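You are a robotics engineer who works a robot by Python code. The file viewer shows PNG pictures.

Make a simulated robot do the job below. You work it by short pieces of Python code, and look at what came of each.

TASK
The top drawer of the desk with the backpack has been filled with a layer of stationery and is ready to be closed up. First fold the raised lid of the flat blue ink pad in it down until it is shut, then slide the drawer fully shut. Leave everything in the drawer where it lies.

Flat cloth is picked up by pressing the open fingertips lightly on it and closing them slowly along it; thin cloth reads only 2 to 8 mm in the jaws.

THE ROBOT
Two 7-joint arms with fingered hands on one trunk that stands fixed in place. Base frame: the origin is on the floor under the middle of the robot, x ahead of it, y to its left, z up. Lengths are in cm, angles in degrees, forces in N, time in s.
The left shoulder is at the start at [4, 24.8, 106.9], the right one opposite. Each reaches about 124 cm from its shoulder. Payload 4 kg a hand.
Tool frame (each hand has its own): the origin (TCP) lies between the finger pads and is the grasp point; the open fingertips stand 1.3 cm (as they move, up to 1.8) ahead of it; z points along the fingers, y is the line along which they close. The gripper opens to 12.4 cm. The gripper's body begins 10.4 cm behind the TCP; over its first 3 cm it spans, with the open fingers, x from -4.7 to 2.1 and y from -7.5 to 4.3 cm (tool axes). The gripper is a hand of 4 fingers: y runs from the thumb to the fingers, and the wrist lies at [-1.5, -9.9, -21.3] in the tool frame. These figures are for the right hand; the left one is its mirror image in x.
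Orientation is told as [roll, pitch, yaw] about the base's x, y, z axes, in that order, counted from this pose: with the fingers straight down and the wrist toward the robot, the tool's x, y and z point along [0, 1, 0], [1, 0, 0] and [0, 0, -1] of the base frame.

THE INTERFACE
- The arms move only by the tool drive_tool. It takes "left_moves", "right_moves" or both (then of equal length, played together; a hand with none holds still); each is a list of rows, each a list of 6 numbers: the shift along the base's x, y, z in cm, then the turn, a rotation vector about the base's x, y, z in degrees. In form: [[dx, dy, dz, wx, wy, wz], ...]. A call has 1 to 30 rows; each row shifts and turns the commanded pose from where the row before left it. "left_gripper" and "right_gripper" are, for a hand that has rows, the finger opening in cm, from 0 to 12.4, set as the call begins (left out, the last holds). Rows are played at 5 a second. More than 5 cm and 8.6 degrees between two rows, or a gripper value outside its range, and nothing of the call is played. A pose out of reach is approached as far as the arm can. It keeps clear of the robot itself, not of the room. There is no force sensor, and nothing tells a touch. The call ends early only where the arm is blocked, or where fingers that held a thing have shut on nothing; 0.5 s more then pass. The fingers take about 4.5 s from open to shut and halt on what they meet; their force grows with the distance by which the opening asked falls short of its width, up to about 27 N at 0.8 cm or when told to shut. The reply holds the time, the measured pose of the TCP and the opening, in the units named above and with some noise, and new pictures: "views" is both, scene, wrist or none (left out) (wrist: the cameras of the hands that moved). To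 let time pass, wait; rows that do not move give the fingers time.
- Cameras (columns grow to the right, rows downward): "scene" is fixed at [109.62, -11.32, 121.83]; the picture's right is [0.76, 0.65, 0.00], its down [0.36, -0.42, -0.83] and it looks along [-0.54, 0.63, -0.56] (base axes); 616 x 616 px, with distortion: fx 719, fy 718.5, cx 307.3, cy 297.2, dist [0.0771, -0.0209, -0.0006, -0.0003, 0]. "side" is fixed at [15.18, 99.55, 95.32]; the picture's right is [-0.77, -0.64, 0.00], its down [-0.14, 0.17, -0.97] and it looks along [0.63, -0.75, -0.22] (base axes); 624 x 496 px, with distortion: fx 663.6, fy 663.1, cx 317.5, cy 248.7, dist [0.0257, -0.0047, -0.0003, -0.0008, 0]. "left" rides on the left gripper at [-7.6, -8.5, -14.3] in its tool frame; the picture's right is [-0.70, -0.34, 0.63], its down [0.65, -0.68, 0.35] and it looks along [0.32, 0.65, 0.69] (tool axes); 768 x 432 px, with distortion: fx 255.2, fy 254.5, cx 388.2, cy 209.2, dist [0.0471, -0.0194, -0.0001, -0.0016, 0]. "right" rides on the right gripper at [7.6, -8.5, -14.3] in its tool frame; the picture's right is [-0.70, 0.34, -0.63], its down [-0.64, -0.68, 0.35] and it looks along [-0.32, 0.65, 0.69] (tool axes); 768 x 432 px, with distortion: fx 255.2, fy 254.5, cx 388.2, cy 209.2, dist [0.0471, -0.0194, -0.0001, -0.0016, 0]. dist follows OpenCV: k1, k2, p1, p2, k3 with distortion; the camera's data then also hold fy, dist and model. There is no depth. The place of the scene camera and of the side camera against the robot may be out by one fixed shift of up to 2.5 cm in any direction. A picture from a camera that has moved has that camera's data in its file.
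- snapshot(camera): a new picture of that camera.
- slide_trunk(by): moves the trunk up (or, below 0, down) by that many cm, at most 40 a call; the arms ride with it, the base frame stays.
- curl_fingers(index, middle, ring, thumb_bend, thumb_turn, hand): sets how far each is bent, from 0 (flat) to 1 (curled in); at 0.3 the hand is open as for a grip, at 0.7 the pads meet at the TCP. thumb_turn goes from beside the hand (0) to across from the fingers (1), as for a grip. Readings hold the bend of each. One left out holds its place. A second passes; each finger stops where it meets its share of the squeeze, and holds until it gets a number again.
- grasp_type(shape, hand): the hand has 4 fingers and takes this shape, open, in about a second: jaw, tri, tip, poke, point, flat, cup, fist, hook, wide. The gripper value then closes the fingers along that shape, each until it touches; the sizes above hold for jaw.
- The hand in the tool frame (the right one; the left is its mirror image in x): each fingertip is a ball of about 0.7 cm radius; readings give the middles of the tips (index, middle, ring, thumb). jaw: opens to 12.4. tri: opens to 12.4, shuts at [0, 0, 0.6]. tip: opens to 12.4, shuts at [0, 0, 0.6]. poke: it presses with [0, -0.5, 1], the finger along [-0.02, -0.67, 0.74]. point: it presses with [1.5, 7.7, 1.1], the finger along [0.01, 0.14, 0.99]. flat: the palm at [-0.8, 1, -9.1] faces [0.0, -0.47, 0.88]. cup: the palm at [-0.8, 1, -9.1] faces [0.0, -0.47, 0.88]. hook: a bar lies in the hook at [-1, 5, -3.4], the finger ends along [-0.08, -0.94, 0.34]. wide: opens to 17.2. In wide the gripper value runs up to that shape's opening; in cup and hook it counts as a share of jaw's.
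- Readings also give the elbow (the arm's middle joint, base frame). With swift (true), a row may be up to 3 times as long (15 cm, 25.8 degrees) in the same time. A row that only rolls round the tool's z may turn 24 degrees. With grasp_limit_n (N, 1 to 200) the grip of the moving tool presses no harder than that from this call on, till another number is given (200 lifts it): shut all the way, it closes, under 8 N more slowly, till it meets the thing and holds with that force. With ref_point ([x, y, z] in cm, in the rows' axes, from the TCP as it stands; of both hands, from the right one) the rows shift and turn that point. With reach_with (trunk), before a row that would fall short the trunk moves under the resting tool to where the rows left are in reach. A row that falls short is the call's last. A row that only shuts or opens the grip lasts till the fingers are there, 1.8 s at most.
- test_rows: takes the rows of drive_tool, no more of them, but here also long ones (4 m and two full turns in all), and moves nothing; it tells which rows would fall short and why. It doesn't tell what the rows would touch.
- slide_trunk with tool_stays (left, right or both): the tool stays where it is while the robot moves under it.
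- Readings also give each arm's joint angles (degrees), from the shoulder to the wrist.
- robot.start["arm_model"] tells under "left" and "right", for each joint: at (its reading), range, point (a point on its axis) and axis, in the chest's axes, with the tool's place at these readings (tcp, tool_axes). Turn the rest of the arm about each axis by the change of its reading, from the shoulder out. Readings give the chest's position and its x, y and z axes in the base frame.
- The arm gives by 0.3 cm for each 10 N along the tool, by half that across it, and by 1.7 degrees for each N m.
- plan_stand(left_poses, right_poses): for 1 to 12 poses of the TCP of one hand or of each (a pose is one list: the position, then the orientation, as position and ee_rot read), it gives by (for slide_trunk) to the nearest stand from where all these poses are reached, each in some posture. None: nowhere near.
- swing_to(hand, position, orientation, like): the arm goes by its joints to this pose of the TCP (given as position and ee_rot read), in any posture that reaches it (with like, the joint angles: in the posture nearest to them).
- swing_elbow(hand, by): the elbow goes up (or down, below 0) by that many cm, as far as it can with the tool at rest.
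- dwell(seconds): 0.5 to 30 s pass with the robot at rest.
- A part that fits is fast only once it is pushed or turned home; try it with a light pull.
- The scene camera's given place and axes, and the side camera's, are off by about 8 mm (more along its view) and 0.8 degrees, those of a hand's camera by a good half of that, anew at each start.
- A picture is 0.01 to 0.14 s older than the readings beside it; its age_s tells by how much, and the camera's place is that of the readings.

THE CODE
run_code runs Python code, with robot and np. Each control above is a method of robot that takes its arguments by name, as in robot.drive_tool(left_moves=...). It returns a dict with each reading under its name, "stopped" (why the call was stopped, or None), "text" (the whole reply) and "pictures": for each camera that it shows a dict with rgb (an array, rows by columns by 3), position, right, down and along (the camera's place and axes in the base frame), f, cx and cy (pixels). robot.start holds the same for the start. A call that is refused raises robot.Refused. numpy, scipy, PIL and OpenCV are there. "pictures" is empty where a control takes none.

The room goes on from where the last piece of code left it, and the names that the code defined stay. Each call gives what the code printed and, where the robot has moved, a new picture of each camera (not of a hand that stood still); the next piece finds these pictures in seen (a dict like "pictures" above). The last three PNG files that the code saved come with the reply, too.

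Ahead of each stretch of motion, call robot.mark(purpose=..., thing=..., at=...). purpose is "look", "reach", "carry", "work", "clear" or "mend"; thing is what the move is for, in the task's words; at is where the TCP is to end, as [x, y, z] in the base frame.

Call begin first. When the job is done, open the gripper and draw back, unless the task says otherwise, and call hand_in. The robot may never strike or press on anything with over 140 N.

Request:
begin()

```text
The code runs in /workdir/runs/start0.
time_s: 0.0
left_position: [60.84, 63.13, 81.36]
left_ee_rot: [-0.1, 0.1, 0.0]
left_opening: 12.38
left_shape: jaw
left_bend: [0.3, 0.3, 0.3, 0.3, 0.98]
left_fingertips: [[-0.83, 6.89, 0.45], [0.98, 6.95, 0.54], [2.61, 6.98, 0.02], [0.01, -6.92, 0.04]]
left_joint angles: [15.4, 49.9, 21.7, 113.4, 53.1, -91.0, 4.8]
left_elbow: [11.25, 65.55, 75.23]
right_position: [53.62, 0.21, 86.95]
right_ee_rot: [-0.1, 0.0, -0.1]
right_opening: 12.39
right_shape: jaw
right_bend: [0.3, 0.3, 0.3, 0.3, 0.98]
right_fingertips: [[0.87, 6.87, 0.44], [-0.86, 6.92, 0.54], [-2.58, 7.04, 0.0], [0.07, -6.94, 0.17]]
right_joint angles: [75.6, 27.1, -65.6, 134.4, 43.4, -115.5, 84.3]
right_elbow: [48.82, -45.49, 89.89]
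trunk travel left (down, up): [-23.2, 24.6]
chest position: [0.55, 0.25, 107.24]
chest axes: [[0.9889, -0.0004, -0.1489], [0.0, 1.0, -0.0028], [0.1489, 0.0028, 0.9889]]
at 0 s; pictures: scene, right, left, side
```

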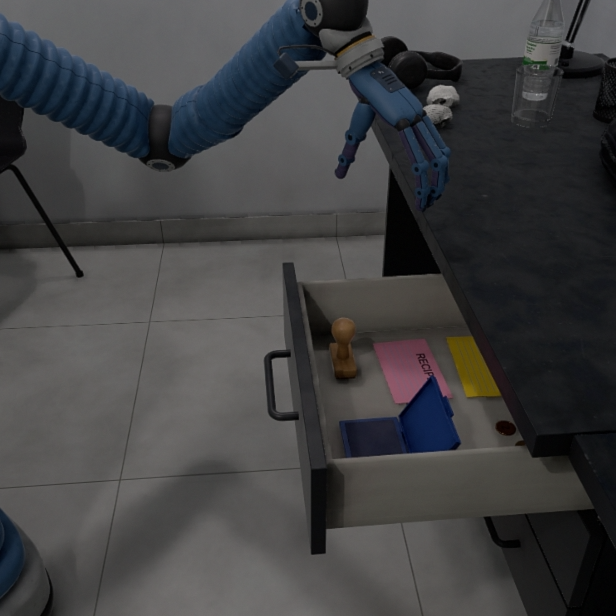

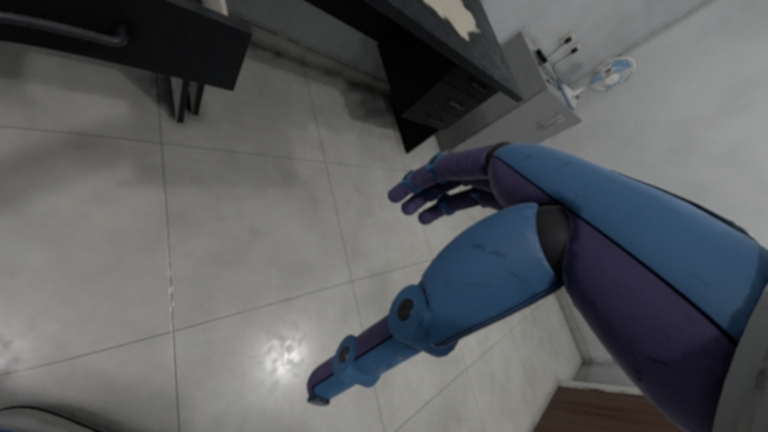

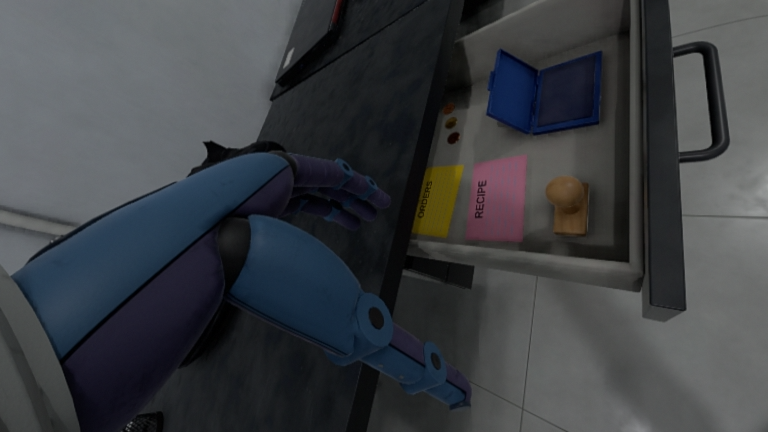

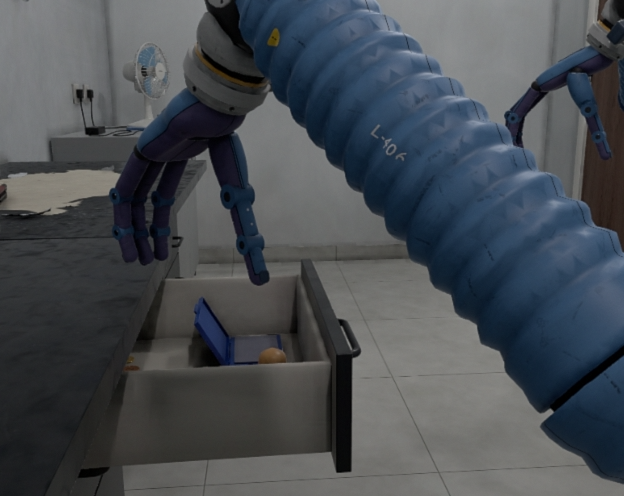

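```python
import cv2, numpy as np
from PIL import Image
S=robot.start
P0=S['pictures']
for k,v in P0.items():
    print(k,{a:(b if a!='rgb' else b.shape) for a,b in v.items()})
print(S['arm_model'])
def crop(p,x0,y0,x1,y1,s,name,gam=0.65,step=10):
    im=p['rgb'] if isinstance(p,dict) else p
    c=im[y0:y1,x0:x1].astype(np.float32)
    c=cv2.resize(c,None,fx=s,fy=s,interpolation=cv2.INTER_CUBIC)
    c=(255*(np.clip(c,0,255)/255)**gam).astype(np.uint8)
    c=np.ascontiguousarray(c)
    for x in range((x0//step+1)*step,x1,step):
        X=int((x-x0+0.5)*s)
        cv2.line(c,(X,0),(X,8),(255,255,0),1)
        if x%(2*step)==0: cv2.putText(c,str(x),(X-12,20),0,0.4,(255,255,0),1)
    for y in range((y0//step+1)*step,y1,step):
        Y=int((y-y0+0.5)*s)
        cv2.line(c,(0,Y),(8,Y),(255,255,0),1)
        if y%(2*step)==0: cv2.putText(c,str(y),(10,Y+4),0,0.4,(255,255,0),1)
    Image.fromarray(c).save(name)
crop(P0['scene'],320,360,480,480,7,'a.png')
crop(P0['left'],470,30,630,150,7,'b.png')
crop(P0['side'],170,270,330,390,7,'c.png')
```

```text
scene {'position': array([109.62, -11.32, 121.83]), 'right': array([0.7615, 0.6482, 0.    ]), 'down': array([ 0.3598, -0.4227, -0.8318]), 'along': array([-0.5391,  0.6334, -0.5551]), 'f': 719.0, 'cx': 307.3, 'cy': 297.2, 'fy': 718.5, 'dist': array([ 0.0771, -0.0209, -0.0006, -0.0003,  0.    ]), 'model': 'radial', 'age_s': 0.113, 'rgb': (616, 616, 3)}
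right {'position': array([ 44.96,   7.76, 101.32]), 'right': array([ 0.3372, -0.695 ,  0.6351]), 'down': array([-0.6822, -0.6453, -0.3439]), 'along': array([ 0.6488, -0.3173, -0.6917]), 'f': 255.2, 'cx': 388.2, 'cy': 209.2, 'fy': 254.5, 'dist': array([ 0.0471, -0.0194, -0.0001, -0.0016,  0.    ]), 'model': 'radial', 'age_s': 0.094, 'rgb': (432, 768, 3)}
left {'position': array([52.53, 55.41, 95.5 ]), 'right': array([-0.3378, -0.6966, -0.633 ]), 'down': array([-0.6819,  0.6447, -0.3456]), 'along': array([ 0.6489,  0.3148, -0.6928]), 'f': 255.2, 'cx': 388.2, 'cy': 209.2, 'fy': 254.5, 'dist': array([ 0.0471, -0.0194, -0.0001, -0.0016,  0.    ]), 'model': 'radial', 'age_s': 0.096, 'rgb': (432, 768, 3)}
side {'position': array([15.18, 99.55, 95.32]), 'right': array([-0.7673, -0.6413,  0.    ]), 'down': array([-0.1427,  0.1707, -0.9749]), 'along': array([ 0.6252, -0.748 , -0.2225]), 'f': 663.6, 'cx': 317.5, 'cy': 248.7, 'fy': 663.1, 'dist': array([ 0.0257, -0.0047, -0.0003, -0.0008,  0.    ]), 'model': 'radial', 'age_s': 0.1, 'rgb': (496, 624, 3)}
{'left': {'at': [15.36, 49.94, 21.69, 113.4, 53.12, -91.01, 4.85], 'range': [[-66.0, 170.0], [-23.0, 147.0], [-147.0, 147.0], [2.0, 144.0], [-164.0, 164.0], [-115.0, 115.0], [-172.0, 172.0]], 'point': [[3.51, 15.97, 0.2], [3.51, 24.5, 0.22], [6.21, 36.47, -9.42], [15.49, 65.26, -29.99], [27.74, 66.84, -20.16], [50.03, 63.99, 3.52], [53.97, 64.01, -0.32]], 'axis': [[0.0004, -1.0, -0.0028], [0.9631, -0.0003, 0.269], [-0.1728, -0.7672, 0.6177], [0.5476, -0.5961, -0.5872], [-0.6828, 0.0873, -0.7254], [-0.0583, -0.9962, -0.0651], [-0.7162, -0.0037, 0.6979]], 'slides': [False, False, False, False, False, False, False], 'tcp': [63.06, 62.59, -16.06], 'tool_axes': [[-0.0007, 1.0, 0.0046], [0.9884, 0.0, 0.1519], [0.1519, 0.0046, -0.9884]]}, 'right':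 {'at': [75.64, 27.09, -65.58, 134.43, 43.4, -115.45, 84.26], 'range': [[-66.0, 170.0], [-23.0, 147.0], [-147.0, 147.0], [2.0, 144.0], [-164.0, 164.0], [-115.0, 115.0], [-172.0, 172.0]], 'point': [[3.53, -16.58, 0.1], [3.53, -25.11, 0.08], [17.0, -32.2, -3.33], [50.27, -45.78, -10.18], [50.05, -31.12, -4.31], [42.03, -1.86, 7.72], [45.97, -1.84, 3.88]], 'axis': [[0.0004, -1.0, -0.0028], [-0.244, 0.0026, -0.9698], [0.8635, -0.4545, -0.2185], [0.0397, -0.3706, 0.9279], [-0.2455, 0.8966, 0.3686], [0.6943, -0.1028, 0.7123], [0.7164, 0.0036, -0.6977]], 'slides': [False, False, False, False, False, False, False], 'tcp': [55.07, -0.26, -11.84], 'tool_axes': [[-0.0007, 1.0, 0.0045], [0.9883, 0.0, 0.1522], [0.1522, 0.0046, -0.9883]]}}
at 0 s; pictures: a.png, b.png, c.png
```

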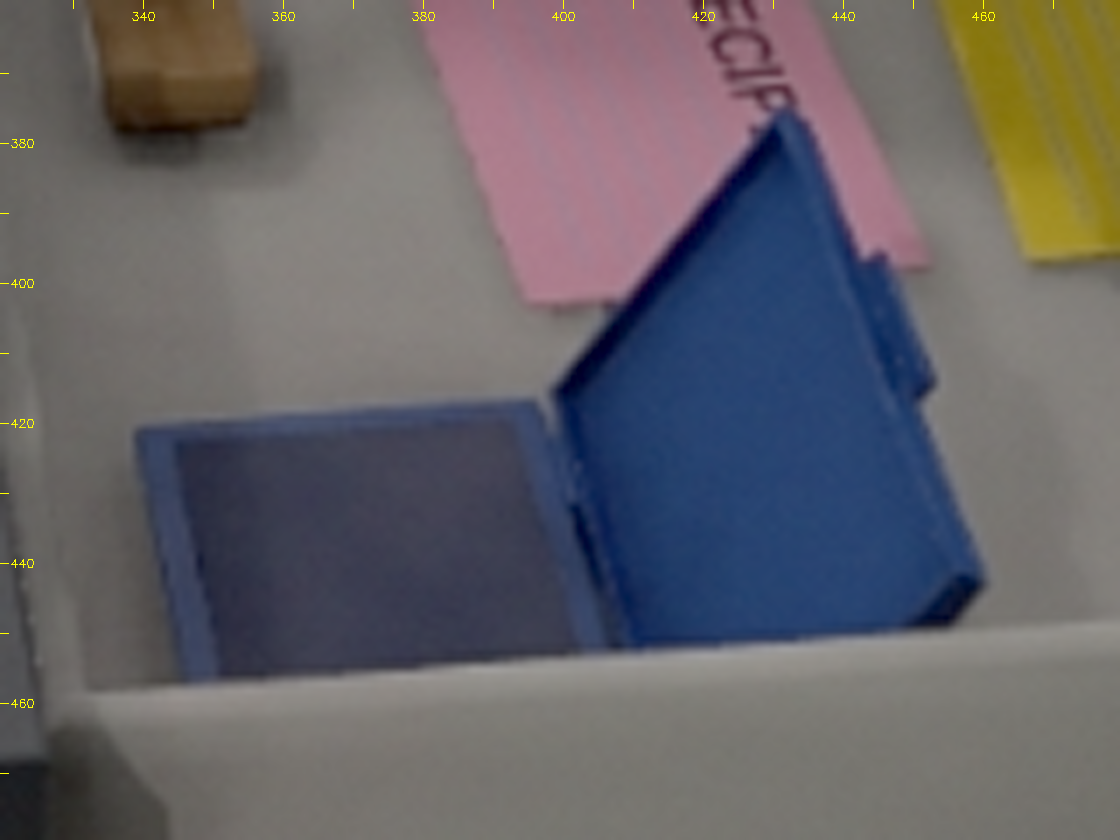

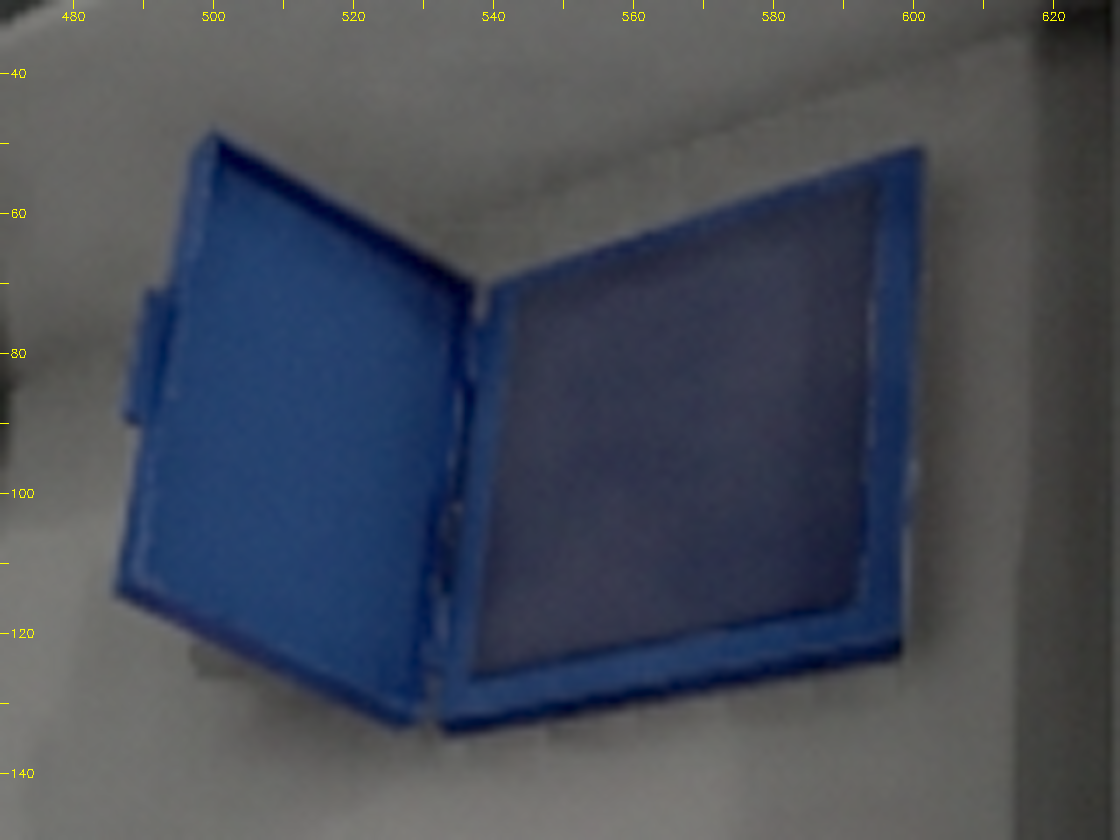

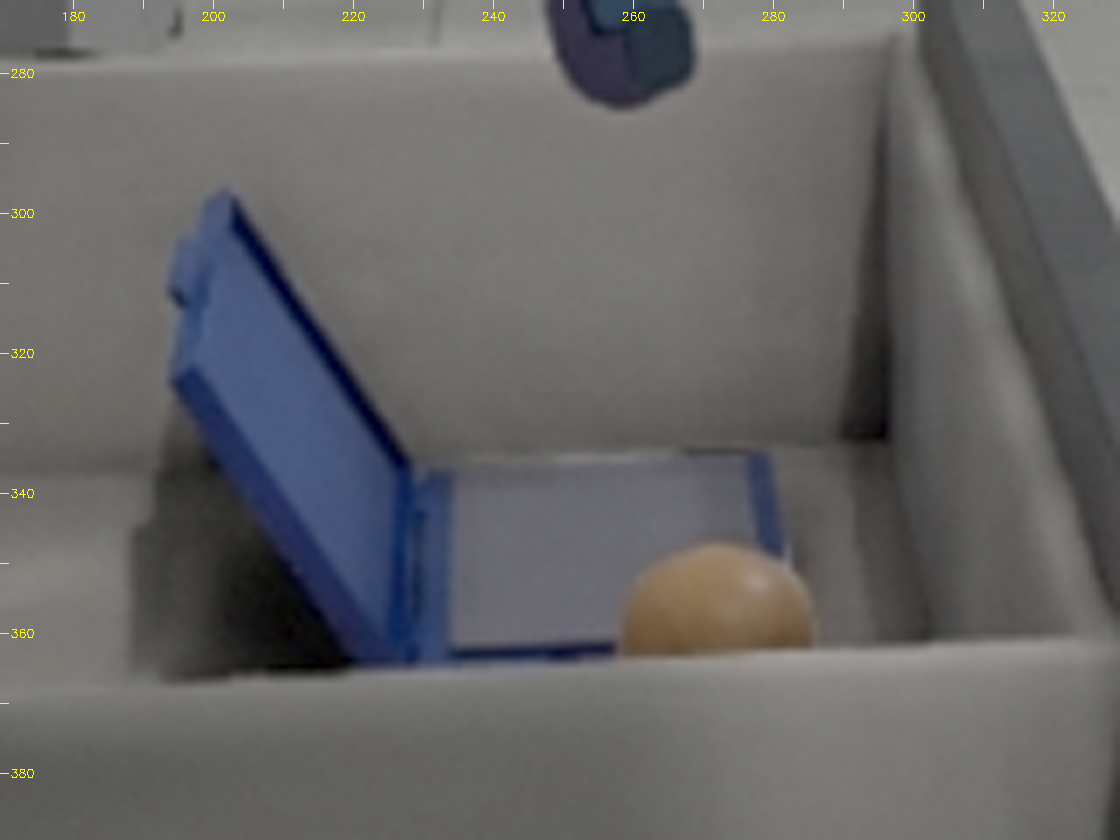

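```python
crop(P0['scene'],250,240,616,570,3,'a.png',step=20)
crop(P0['left'],380,0,768,340,3,'b.png',step=20)
crop(P0['side'],60,180,380,496,3,'c.png',step=20)
def Kof(p): return np.array([[p['f'],0,p['cx']],[0,p['fy'],p['cy']],[0,0,1]])
def Rof(p): return np.array([p['right'],p['down'],p['along']])
def ray(p,uv):
    n=cv2.undistortPoints(np.array([[uv]],float),Kof(p),np.array(p['dist']))[0,0]
    d=Rof(p).T@np.array([n[0],n[1],1.]); return np.array(p['position'],float),d/np.linalg.norm(d)
def proj(p,X):
    X=np.atleast_2d(np.array(X,float)); Xc=(X-p['position'])@Rof(p).T
    return cv2.projectPoints(Xc,np.zeros(3),np.zeros(3),Kof(p),np.array(p['dist']))[0][:,0]
def tri(obs):
    A=np.zeros((3,3));b=np.zeros(3)
    for p,uv in obs:
        o,d=ray(p,uv);M=np.eye(3)-np.outer(d,d);A+=M;b+=M@o
    X=np.linalg.solve(A,b)
    return X,[np.round(proj(p,X)[0]-uv,1) for p,uv in obs]
def onz(p,uv,z):
    o,d=ray(p,uv);return o+d*(z-o[2])/d[2]
sc,le,si,ri=P0['scene'],P0['left'],P0['side'],P0['right']
pts={
'lidtipL':[(sc,(431.3,374.6)),(le,(486.5,114)),(si,(196,322))],
'lidtipR':[(sc,(457,441)),(le,(500,48.3)),(si,(202.5,296.5))],
'baseFL':[(sc,(338.8,420.7)),(le,(598,120))],
'baseFR':[(le,(601.5,50.5)),(si,(279.5,334))],
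'baseBL':[(sc,(396,416.5)),(le,(532.5,132))],
'baseBR':[(le,(539.5,70.5)),(si,(230,337))],
}
np.set_printoptions(precision=2,suppress=True)
for k,v in pts.items(): print(k,*tri(v))
```

```text
lidtipL [78.57 48.27 67.53] [array([ 3.6, -2.4]), array([ 6.9, -0.9]), array([-2.9, -0. ])]
lidtipR [86.35 40.61 67.56] [array([ 2.8, -2.1]), array([ 5.7, -1.7]), array([-2.9,  0.2])]
baseFL [71.4  40.29 61.22] [array([ 4.6, -0.5]), array([ 5.9, -0.6])]
baseFR [78.48 33.37 61.86] [array([ 6.1, -0.7]), array([-4.1, -0.8])]
baseBL [76.18 45.39 61.28] [array([ 4.3, -1.2]), array([ 4.5, -0.2])]
baseBR [83.36 38.45 61.77] [array([4.2, 0.1]), array([-3.6, -1.4])]
at 0 s; pictures: a.png, b.png, c.png
```

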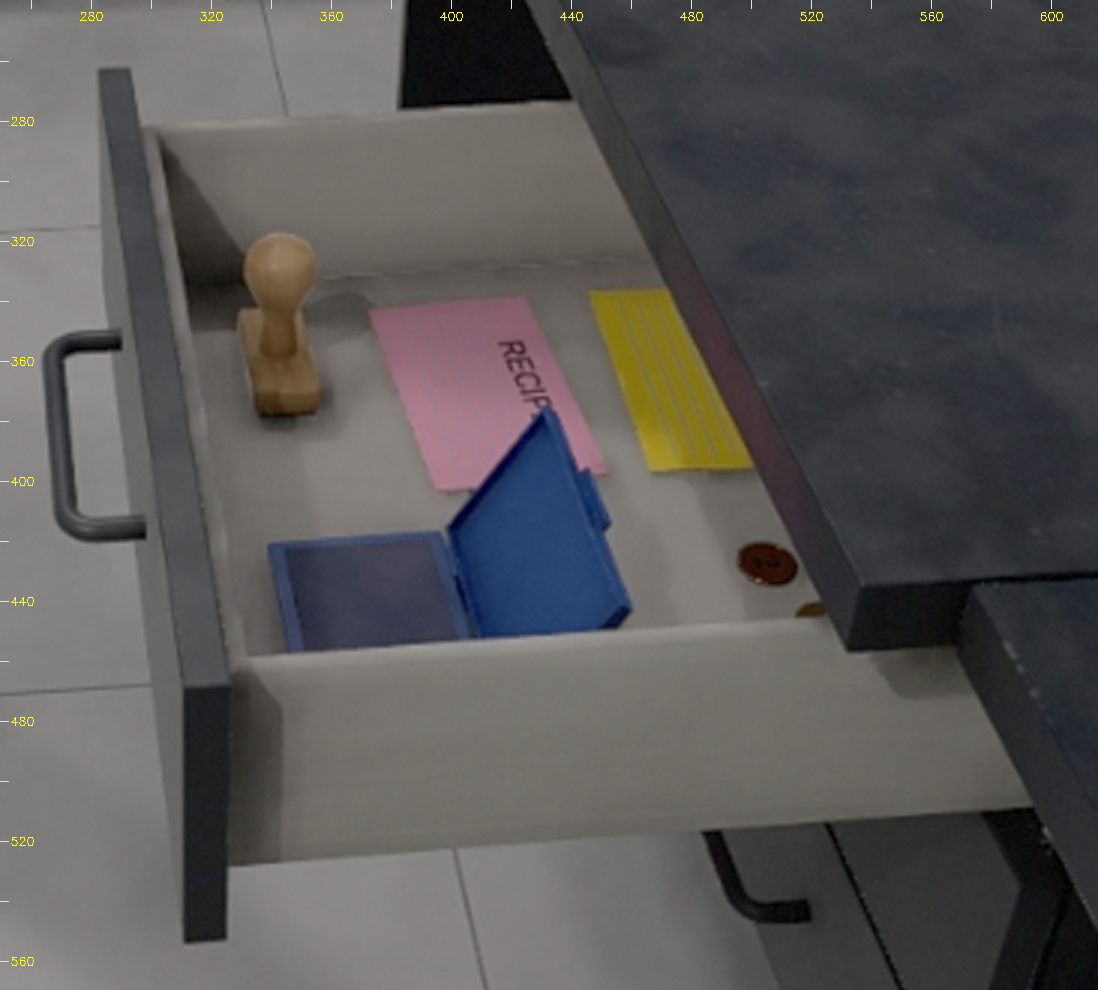

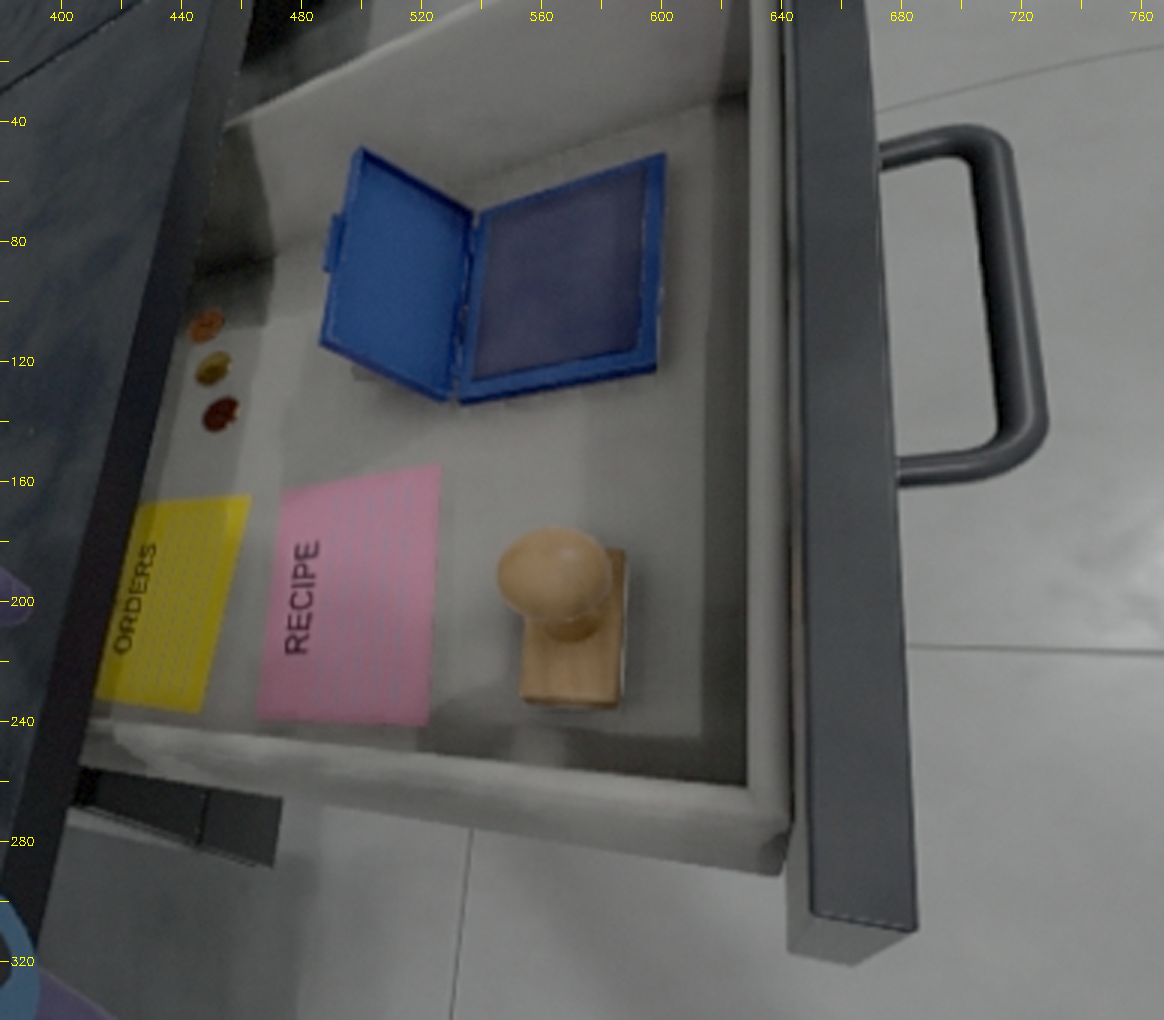

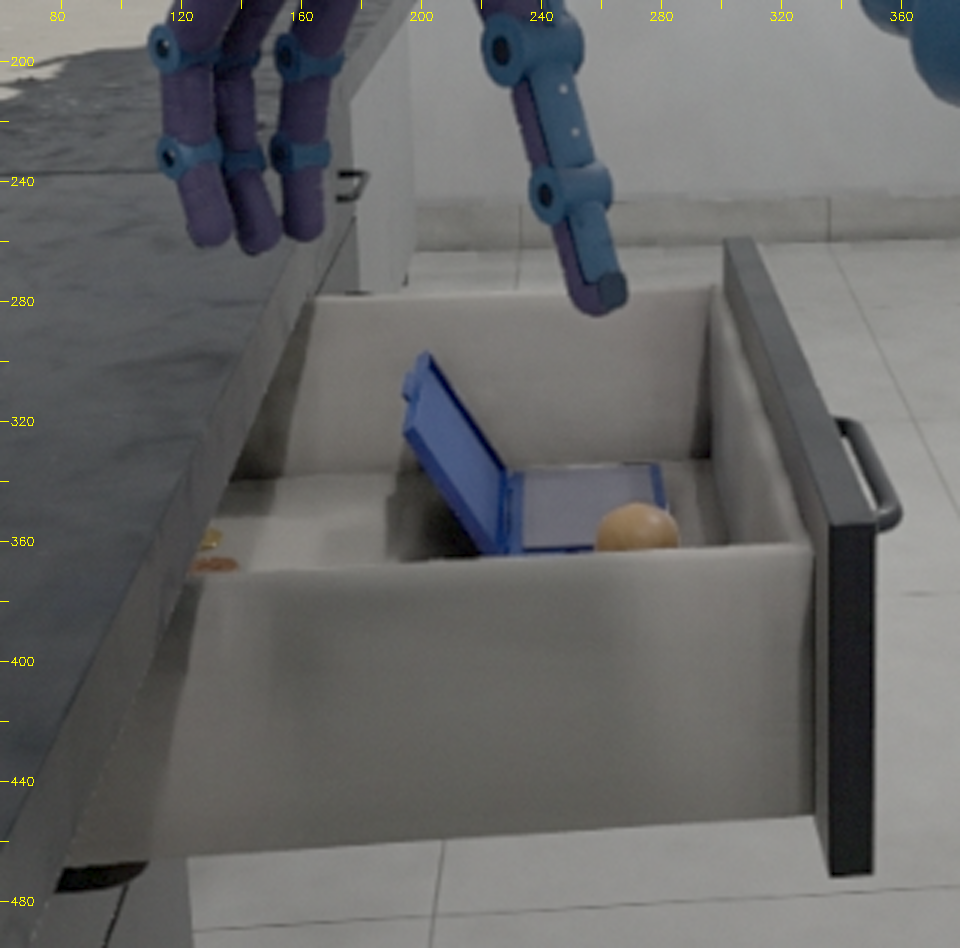

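```python
from scipy.spatial.transform import Rotation as Rot
R0=np.array([[0,1,0],[1,0,0],[0,0,-1.]]).T
def Rtool(rpy): return Rot.from_euler('xyz',rpy,degrees=True).as_matrix()@R0
def rpy_of(R): return Rot.from_matrix(R@R0.T).as_euler('xyz',degrees=True)
def tipsW(r,h): return np.array(r[h+'_position'])+np.array(r[h+'_fingertips'])@Rtool(r[h+'_ee_rot']).T
TL=tipsW(S,'left');TR=tipsW(S,'right')
for n,p in P0.items(): print(n,proj(p,TL),proj(p,TR))
def multi(specs,name):
    ims=[]
    for sp in specs:
        crop(*sp,'t.bmp');ims.append(np.array(Image.open('t.bmp')))
    H=max(i.shape[0] for i in ims)
    Image.fromarray(np.hstack([np.pad(i,((0,H-i.shape[0]),(0,4),(0,0))) for i in ims])).save(name)
multi([(sc,320,130,460,220,8)],'a.png')
multi([(si,105,220,185,300,6),(si,230,220,290,300,6),(si,575,100,624,180,6)],'b.png')
multi([(le,320,160,410,250,7),(le,410,340,490,420,7)],'c.png')
```

```text
scene [[431.47 201.92]
 [439.41 197.91]
 [446.77 190.1 ]
 [349.61 168.29]] [[ -93.1   385.13]
 [-117.34  398.66]
 [-145.29  406.35]
 [-185.58  316.52]]
right [[   12721.38    12664.22]
 [   18440.79    18381.84]
 [   31466.02    31795.51]
 [79118633.35 57298457.71]] [[393.68 195.78]
 [406.31 208.48]
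 [423.4  217.68]
 [321.52 374.69]]
left [[380.23 199.12]
 [366.79 212.34]
 [350.54 221.76]
 [449.52 385.2 ]] [[ 303007.55 -275756.61]
 [ 240544.42 -218630.99]
 [ 142359.05 -131252.6 ]
 [   1596.19    -543.35]]
side [[146.53 250.78]
 [130.11 254.97]
 [114.4  252.61]
 [239.92 271.72]] [[499.04 154.81]
 [503.52 154.69]
 [507.7  150.53]
 [591.91 157.57]]
at 0 s; pictures: a.png, b.png, c.png
```

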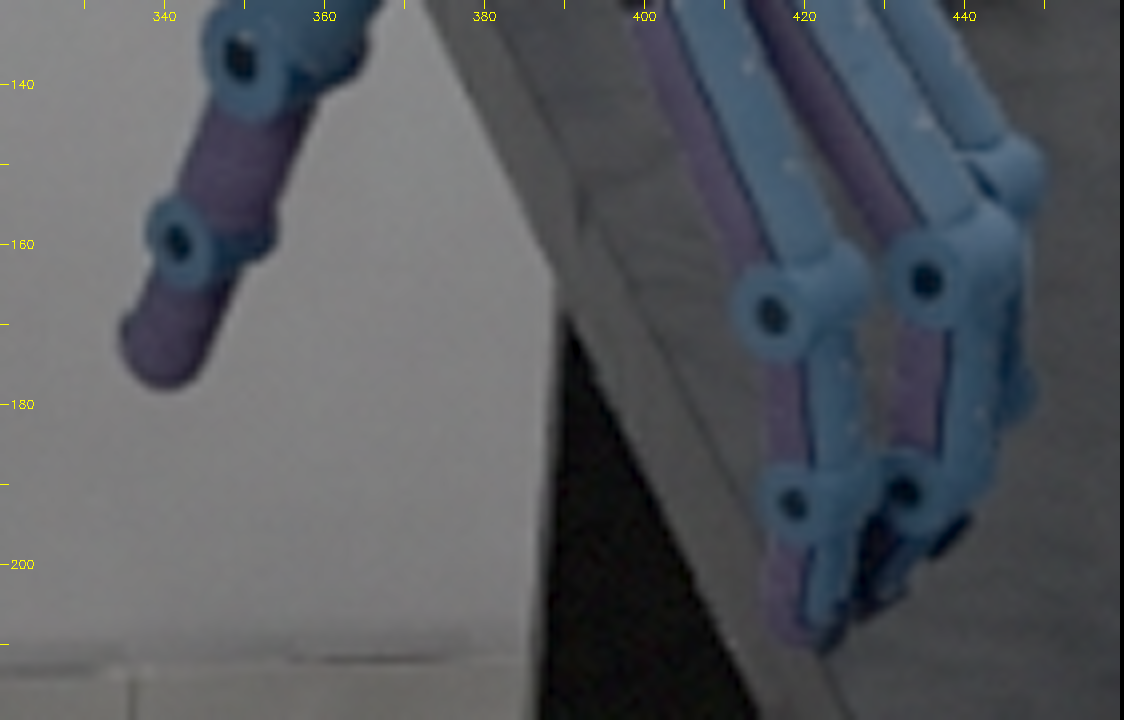

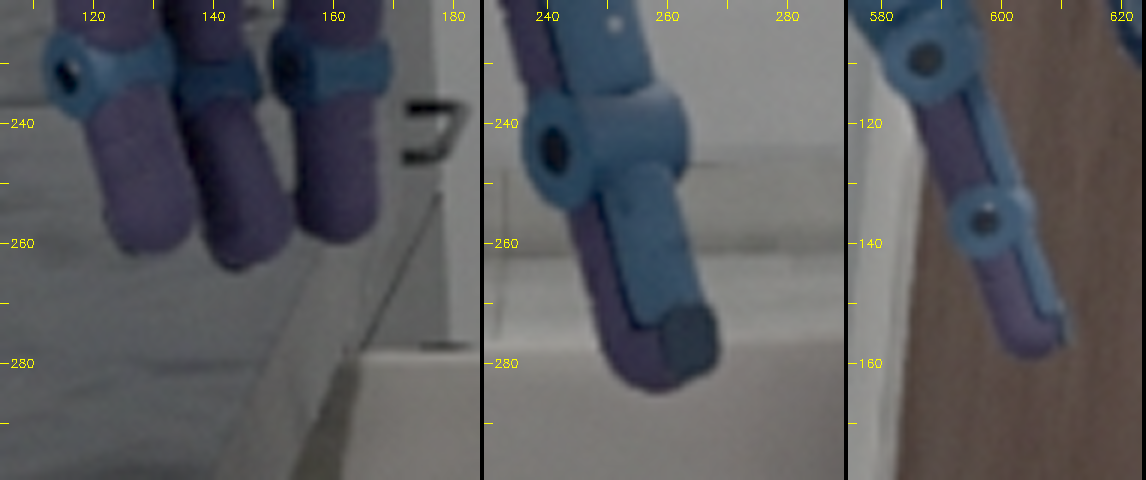

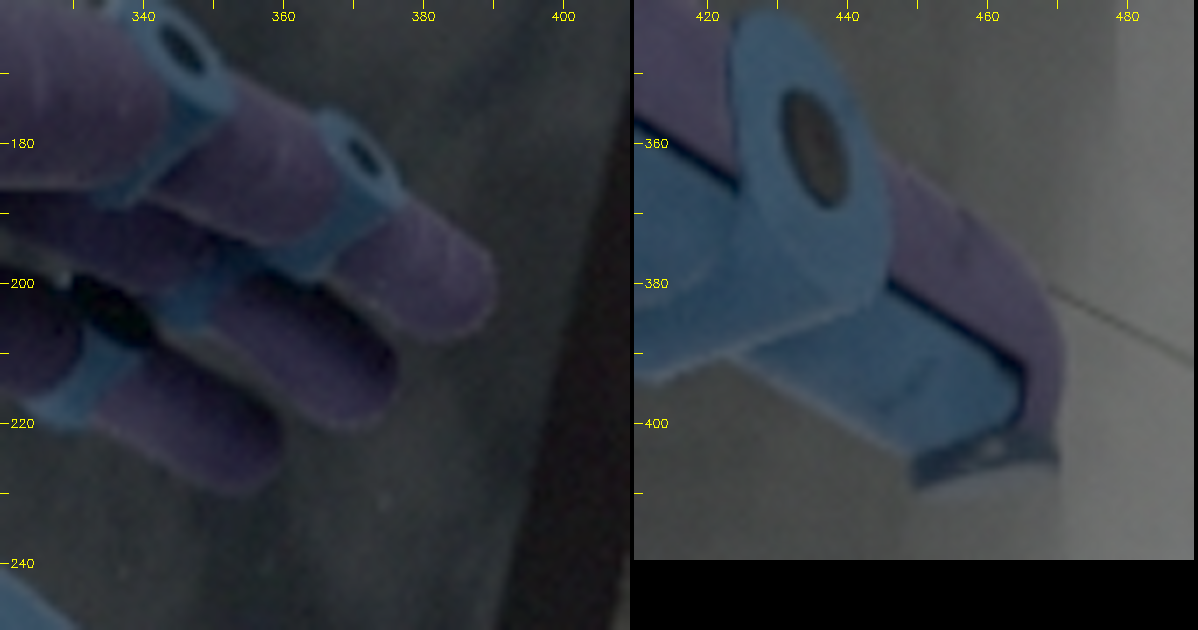

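```python
from scipy.optimize import least_squares
obs={
'lidtipL':{'scene':(431.0,375.2),'left':(486.5,114),'side':(196.3,322)},
'lidtipR':{'scene':(457,441),'left':(500,48.3),'side':(202.5,296.5)},
'baseFL':{'scene':(338.8,420.7),'left':(598,120)},
'baseFR':{'left':(601.3,50.5),'side':(279.5,334)},
'baseBL':{'scene':(396,416.5),'left':(532.5,132)},
'baseBR':{'left':(539.5,70.5),'side':(230,337)},
'fTLo':{'scene':(282.5,262.5),'left':(685.5,309.5),'side':(351.8,353.8)},
'fTLi':{'scene':(292.8,262.2),'left':(649.8,303.8),'side':(336.5,354.5)},
'fTRo':{'scene':(310.8,468.2),'side':(309.8,258.5),'right':(251.5,33)},
'fTRi':{'scene':(325.8,467.5),'side':(300.8,258.8)},
'fBRo':{'scene':(311.2,553.8),'right':(233,90)},
'fBLo':{'left':(663.8,321.5),'side':(350.5,471.2)},
'fBLi':{'left':(641.8,316.5),'side':(336.2,471.8)},
'pLF':{'scene':(372.5,343.2),'left':(522.2,241.5)},
'pLB':{'scene':(424.5,338.2),'left':(465.2,238.8)},
'pRB':{'scene':(452.2,397.2),'left':(474.5,162.5)},
'pRF':{'scene':(394.8,402.8),'left':(526.5,154.2)},
'yLF':{'scene':(445.8,336.8),'left':(445.5,237.2)},
'yRF':{'scene':(466.2,396.5),'left':(462.8,164.5)},
'stamp':{'scene':(342.8,328.8),'left':(564.5,190.8),'side':(271.8,359.8)},
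'red':{'scene':(505.2,427.2),'left':(452.8,137.5)},
}
known=[('scene',TL[0],(420.7,205)),('scene',TL[3],(340,172.3)),
('side',TL[0],(160.7,253.3)),('side',TL[1],(145.3,257.3)),('side',TL[2],(129.3,254.7)),('side',TL[3],(258,276.5)),('side',TR[3],(604.5,154.3)),
('left',TL[0],(381.7,200)),('left',TL[1],(367.5,212.7)),('left',TL[2],(351.2,221.3)),('left',TL[3],(456.5,388.5)),
('right',TR[0],(395,195)),('right',TR[1],(408,207.5)),('right',TR[2],(425,217)),('right',TR[3],(321,384))]
names=list(obs); cams=['scene','side','left','right']
def adj(p,d):
    q=dict(p);R=Rof(p);Rn=Rot.from_rotvec(np.radians(d[3:])).as_matrix()@R
    q['position']=np.array(p['position'])+R.T@d[:3];q['right'],q['down'],q['along']=Rn;return q
X0=np.array([tri([(P0[c],uv) for c,uv in obs[n].items()])[0] for n in names])
def res(x):
    C={c:adj(P0[c],x[6*i:6*i+6]) for i,c in enumerate(cams)}
    X=dict(zip(names,x[24:].reshape(-1,3)));r=[]
    for n in names:
        for c,uv in obs[n].items(): r+=list((proj(C[c],X[n])[0]-uv)/0.7)
    for c,Xk,uv in known: r+=list((proj(C[c],Xk)[0]-uv)/(1.2 if c in('scene','side') else 2.5))
    for i,c in enumerate(cams):
        r+=list(x[6*i:6*i+3]/(1.5 if i<2 else 0.35))+list(x[6*i+3:6*i+6]/(0.6 if i<2 else 0.4))
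    for g in (['pLF','pLB','pRB','pRF','yLF','yRF'],['fTLo','fTLi','fTRo','fTRi'],['fBRo','fBLo','fBLi'],['baseFL','baseFR','baseBL','baseBR'],['lidtipL','lidtipR']):
        z=np.array([X[n][2] for n in g]);r+=list((z-z.mean())/0.08)
    for a,b in (('fTLo','fBLo'),('fTRo','fBRo'),('fTLi','fBLi')): r+=list((X[a]-X[b])[:2]/0.08)
    return np.array(r)
sol=least_squares(res,np.r_[np.zeros(24),X0.ravel()],loss='soft_l1')
D={c:sol.x[6*i:6*i+6] for i,c in enumerate(cams)};print(D,sol.cost)
C={c:adj(P0[c],D[c]) for c in cams}
X=dict(zip(names,sol.x[24:].reshape(-1,3)))
for c,Xk,uv in known: print(c,proj(C[c],Xk)[0]-uv)
v=X['fTLo']-X['fTRo'];v[2]=0;W=np.linalg.norm(v);v/=W;u=np.array([v[1],-v[0],0]);print(u,v,W,np.degrees(np.arctan2(u[1],u[0])))
O=(X['fTLo']+X['fTRo'])/2;O[2]=0;print(O)
B=np.array([u,v,[0,0,1]])
toD=lambda p:(np.array(p)-O)@B.T
toW=lambda q:O+np.array(q)@B
for n in names: print(n,X[n],toD(X[n]),[np.round(proj(C[c],X[n])[0]-uv,1) for c,uv in obs[n].items()])
```

```text
{'scene': array([ 1.59, -0.11, -0.82, -0.14,  0.21,  0.06]), 'side': array([-1.66, -0.59,  0.75,  0.41, -0.09, -0.28]), 'left': array([-0.22,  0.02,  0.21, -0.15, -0.09,  0.14]), 'right': array([-0.08, -0.04,  0.51,  0.04,  0.08,  0.  ])} 12.024021153977692
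scene [-0.02  0.49]
scene [ 0.57 -0.33]
side [ 0.29 -0.26]
side [-0.57  0.19]
side [-0.15  0.62]
side [ 0.45 -1.63]
side [-0.08  0.46]
left [ 0.67 -0.5 ]
left [1.19 0.11]
left [1.05 0.98]
left [-2.24  0.41]
right [0.05 0.7 ]
right [-0.06  1.18]
right [0.41 1.09]
right [-0.25 -2.22]
[0.69 0.72 0.  ] [-0.72  0.69  0.  ] 38.02613982213849 46.42611929901647
[66.55 38.85  0.  ]
lidtipL [79.46 48.86 67.6 ] [16.15 -2.45 67.6 ] [array([ 1.1, -0.6]), array([ 1. , -0.3]), array([0.1, 0.4])]
lidtipR [87.29 41.19 67.62] [ 16.   -13.41  67.62] [array([-0.5,  0.2]), array([-0.2,  0.1]), array([-0.4, -0.2])]
baseFL [72.   40.78 61.42] [ 5.16 -2.62 61.42] [array([ 0.1, -0. ]), array([0.1, 0. ])]
baseFR [79.73 33.41 61.43] [  5.15 -13.3   61.43] [array([ 0. , -0.1]), array([-0. ,  0.2])]
baseBL [76.84 45.86 61.43] [12.18 -2.62 61.43] [array([-0.2,  0.1]), array([-0.2,  0. ])]
baseBR [84.64 38.55 61.39] [ 12.25 -13.31  61.39] [array([-0.2,  0.1]), array([ 0.2, -0.3])]
fTLo [52.77 51.95 71.25] [ 0.   19.01 71.25] [array([-0.5,  0.2]), array([-0.2,  0.3]), array([-0.1, -0.1])]
fTLi [53.81 53.06 71.24] [ 1.52 19.02 71.24] [array([ 0.1, -0. ]), array([0.2, 0. ]), array([-0.4,  0.1])]
fTRo [80.32 25.74 71.22] [  0.   -19.01  71.22] [array([0.2, 0.1]), array([ 0.2, -0.1]), array([ 0.1, -0.2])]
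fTRi [81.32 26.73 71.22] [  1.4  -19.05  71.22] [array([-0., -0.]), array([-0. , -0.1])]
fBRo [80.35 25.75 58.75] [  0.03 -19.03  58.75] [array([-0.1, -0.1]), array([-0.1,  0.3])]
fBLo [52.76 52.01 58.73] [ 0.03 19.06 58.73] [array([ 0.1, -0.3]), array([ 0.1, -0.1])]
fBLi [53.8  53.05 58.75] [ 1.51 19.03 58.75] [array([ 0.1, -0. ]), array([-0.3,  0. ])]
pLF [65.42 56.61 60.84] [12.09 13.07 60.84] [array([-0.4, -0.1]), array([-0.3, -0.1])]
pLB [70.38 62.3  60.86] [19.63 13.39 60.86] [array([-0.3,  0.2]), array([-0.3, -0. ])]
pRB [79.92 53.99 60.87] [20.19  0.76 60.87] [array([-0.1,  0.2]), array([-0.1,  0.1])]
pRF [74.98 48.4  60.85] [12.73  0.47 60.85] [array([0., 0.]), array([0., 0.])]
yLF [72.53 64.6  60.87] [22.78 13.42 60.87] [array([0.1, 0. ]), array([0.2, 0.1])]
yRF [81.17 55.4  60.84] [22.07  0.82 60.84] [array([ 0.3, -0.3]), array([ 0.5, -0.1])]
stamp [65.05 50.16 66.76] [ 7.17  8.89 66.76] [array([ 0. , -0.1]), array([-0.4, -0.2]), array([0.8, 0.3])]
red [87.5  53.59 60.78] [25.12 -5.02 60.78] [array([ 0.1, -0. ]), array([0.1, 0. ])]
at 0 s; pictures: none, as the robot has not moved
```

```python
def onD(p,uv,ax,val):
    o,d=ray(p,uv);o=toD(o);d=B@d;return o+d*(val-o[ax])/d[ax]
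f=lambda X_,Y_,x0,y0,s:(x0+X_/s-.5,y0+Y_/s-.5)
def edge(obsl):
    # line parallel to v: solve u,z
    A=[];b=[]
    for c,uv in obsl:
        o,d=ray(C[c] if isinstance(c,str) else c,uv);o=toD(o);d=B@d;n=np.array([d[2],-d[0]]);n/=np.linalg.norm(n);A.append(n);b.append(n@o[[0,2]])
    x=np.linalg.lstsq(np.array(A),np.array(b),rcond=None)[0];return x,np.array(A)@x-b
print('desk top edge',edge([('scene',f(862,586,250,240,3)),('scene',f(548,10,250,240,3)),('left',f(205,20,380,0,3)),('left',f(40,720,380,0,3)),('side',f(0,850,60,180,3)),('side',f(290,250,60,180,3))]))
print('desk low edge',edge([('scene',f(848,650,250,240,3)),('scene',f(572,100,250,240,3)),('left',f(225,125,380,0,3)),('left',f(80,760,380,0,3)),('side',f(190,572,60,180,3)),('side',f(232,480,60,180,3))]))
print('handle bar',edge([('scene',f(55,380,250,240,3)),('scene',f(65,490,250,240,3)),('left',f(995,200,380,0,3)),('left',f(1020,380,380,0,3)),('side',f(865,450,60,180,3)),('side',f(885,495,60,180,3))]))
for z in (64,65,66): print(onD(C['left'],f(900,470,380,0,3),2,z),onD(C['left'],f(885,155,380,0,3),2,z),onD(C['scene'],f(120,341,250,240,3),2,z),onD(C['scene'],f(143,527,250,240,3),2,z))
print('corner',[onD(C['scene'],f(862,586,250,240,3),2,z) for z in (74,75,76)])
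print('wall inner corner R',toD(tri([(C['scene'],f(245,657,250,240,3)),(C['side'],f(712,288,60,180,3))])[0]))
print('wall inner corner L',toD(tri([(C['scene'],f(160,135,250,240,3)),(C['left'],f(748,790,380,0,3))])[0]))
print('lower handle',[onD(C['scene'],f(810,910,250,240,3),1,vv) for vv in (-6.4,-5.5,-4.8)])
print('tab',toD(tri([(C['scene'],f(880,255,320,360,7)),(C['left'],f(124,420,470,30,7)),(C['side'],f(172,285,170,270,7))])[0]),toD(tri([(C['scene'],f(930,380,320,360,7)),(C['left'],f(148,290,470,30,7)),(C['side'],f(183,240,170,270,7))])[0]))
print('lid rim R',onD(C['scene'],f(958,568,320,360,7),1,-13.35),onD(C['scene'],f(984,582,320,360,7),1,-13.35))
print('lid rim L',onD(C['side'],f(190,367,170,270,7),1,-2.55),onD(C['side'],f(168,380,170,270,7),1,-2.55),onD(C['scene'],f(555,390,320,360,7),1,-2.55))
print('base bottom',onD(C['left'],f(900,658,470,30,7),1,-2.62))
crop(sc,440,400,616,616,5,'a.png',gam=0.45,step=20)
crop(ri,0,0,400,200,3,'b.png',gam=0.45,step=20)
crop(sc,240,0,480,230,4,'c.png',gam=0.6,step=20)
```

```text
desk top edge (array([20.24, 75.73]), array([ 0.03, -0.53,  0.09, -0.07,  0.26,  0.24]))
desk low edge (array([20.58, 72.42]), array([ 0.03, -0.1 , -0.04,  0.05,  0.08, -0.03]))
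handle bar (array([-3.02, 65.98]), array([-0.  ,  0.01,  0.02, -0.04, -0.01,  0.02]))
[-0.9  4.7 64. ] [-1.01 -7.52 64.  ] [ 0.04  7.93 64.  ] [-0.02 -3.91 64.  ]
[-0.79  5.24 65.  ] [-0.89 -6.59 65.  ] [-0.05  6.65 65.  ] [-0.11 -4.99 65.  ]
[-0.68  5.77 66.  ] [-0.78 -5.67 66.  ] [-0.14  5.38 66.  ] [-0.19 -6.06 66.  ]
corner [array([ 21.21, -19.49,  74.  ]), array([ 20.67, -20.47,  75.  ]), array([ 20.12, -21.44,  76.  ])]
wall inner corner R [  2.29 -16.23  69.39]
wall inner corner L [ 2.55 16.11 69.34]
lower handle [array([29.58, -6.4 , 40.59]), array([30.1 , -5.5 , 39.36]), array([30.51, -4.8 , 38.41])]
tab [16.67 -6.48 67.81] [16.65 -9.51 67.82]
lid rim R [ 16.   -13.35  67.64] [ 16.44 -13.35  67.31]
lid rim L [16.12 -2.55 67.61] [16.52 -2.55 67.39] [12.56 -2.55 61.56]
base bottom [ 5.2  -2.62 60.7 ]
at 0 s; pictures: a.png, b.png, c.png
```

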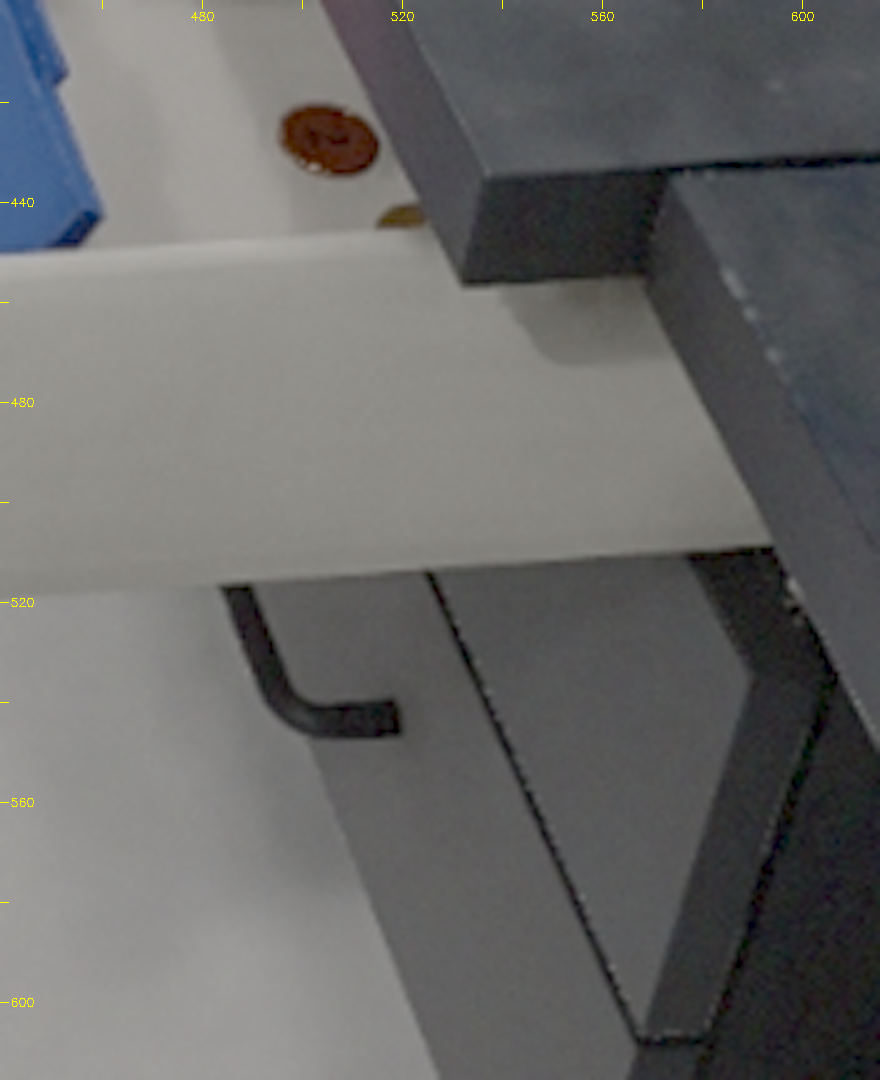

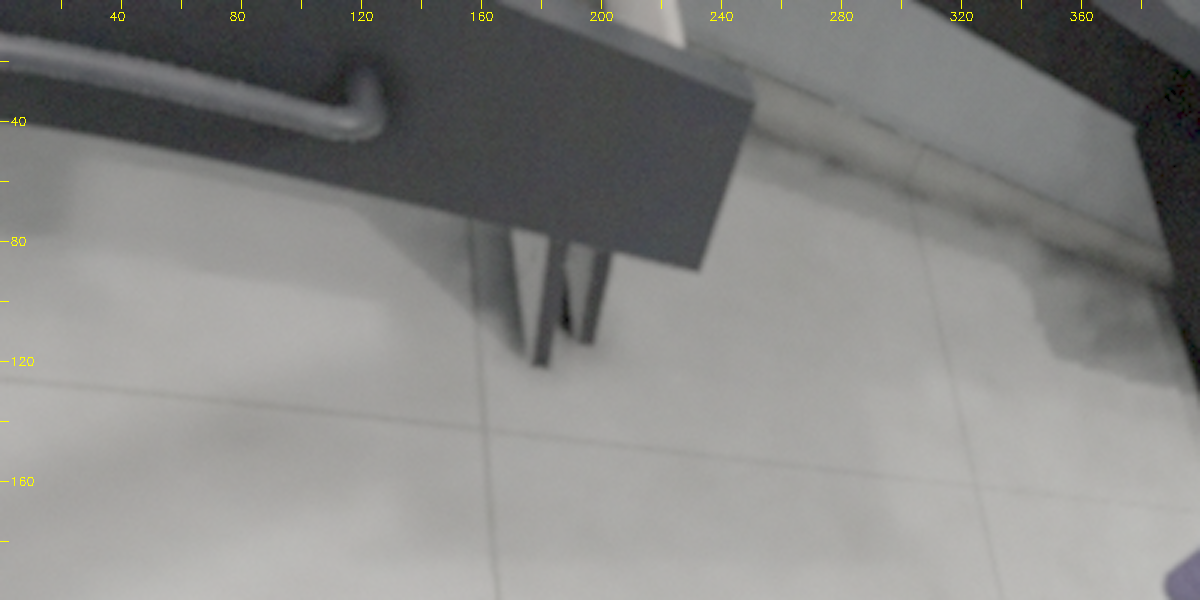

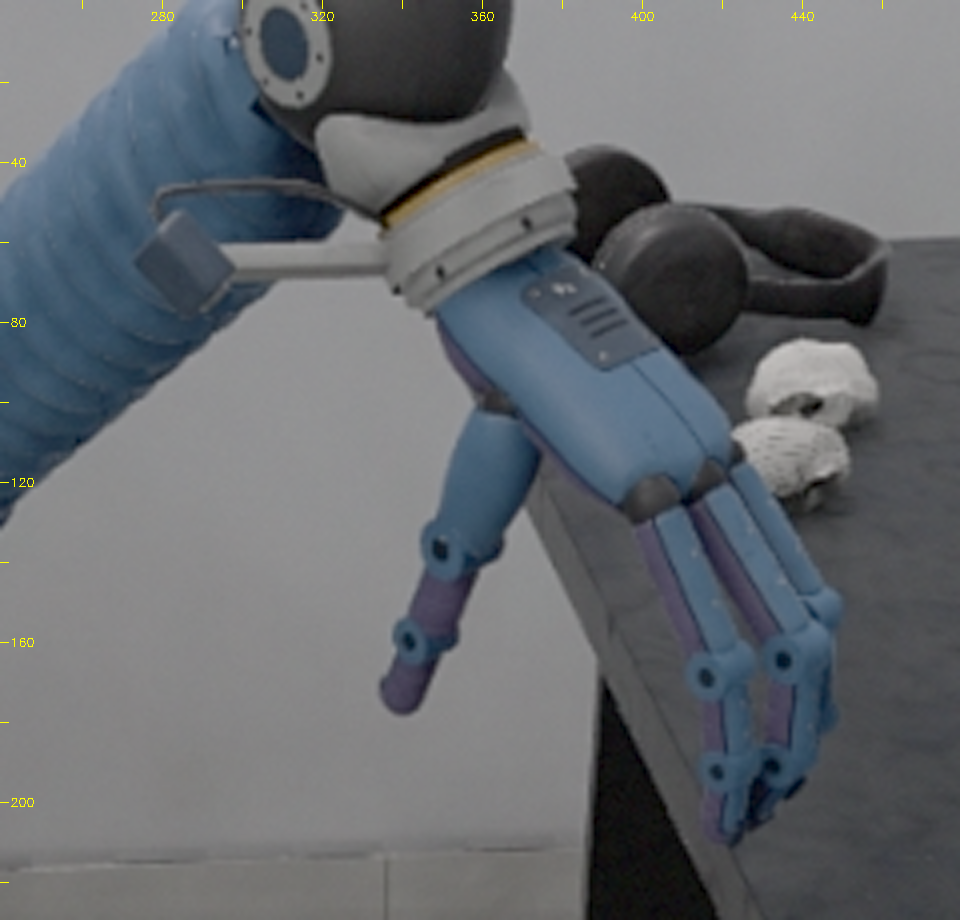

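```python
print('lower front',onD(C['scene'],f(753,678,440,400,5),1,-19.02),onD(C['scene'],f(638,1040,440,400,5),1,-19.02),onD(C['scene'],f(708,1040,440,400,5),1,-19.02))
RL=Rtool(S['left_ee_rot']);PL=np.array(S['left_position'])
toT=lambda p:(p-PL)@RL
print('iPIP',toT(tri([(C['scene'],f(800,295,320,130,8)),(C['side'],f(308,55,60,180,3))])[0]))
print('iDIP',toT(tri([(C['scene'],f(815,495,320,130,8)),(C['side'],f(301,153,60,180,3))])[0]))
print('mPIP',toT(tri([(C['scene'],f(955,260,320,130,8)),(C['side'],f(228,55,60,180,3))])[0]))
print('iMCP',toT(tri([(C['scene'],f(652,495,240,0,4)),(C['left'],(285,172))])[0]))
print('thMCP',toT(tri([(C['scene'],f(462,545,240,0,4)),(C['side'],f(532,47,60,180,3))])[0]))
print('thIP',toT(tri([(C['scene'],f(210,238,320,130,8)),(C['side'],f(570,193,60,180,3))])[0]))
print('thCMC',toT(tri([(C['scene'],f(510,405,240,0,4)),(C['side'],(222,135))])[0]))
print(toD(PL),toD(TL))
crop(si,90,40,300,300,4,'a.png',gam=0.6,step=20)
crop(si,490,0,624,180,6,'b.png',gam=0.6,step=20)
```

```text
lower front [ 29.89 -19.02  58.16] [ 29.82 -19.02  45.47] [ 31.52 -19.02  45.25]
iPIP [-0.99  6.32 -4.85]
iDIP [-1.    6.97 -1.66]
mPIP [ 1.08  7.68 -5.04]
iMCP [-1.03  3.18 -9.37]
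thMCP [-0.65 -4.1  -6.12]
thIP [-0.35 -5.72 -2.3 ]
thCMC [ -0.48  -2.67 -10.99]
[13.66 20.88 81.36] [[17.81 15.31 80.9 ]
 [19.16 16.52 80.81]
 [20.36 17.62 81.32]
 [ 8.9  25.9  81.33]]
at 0 s; pictures: a.png, b.png
```

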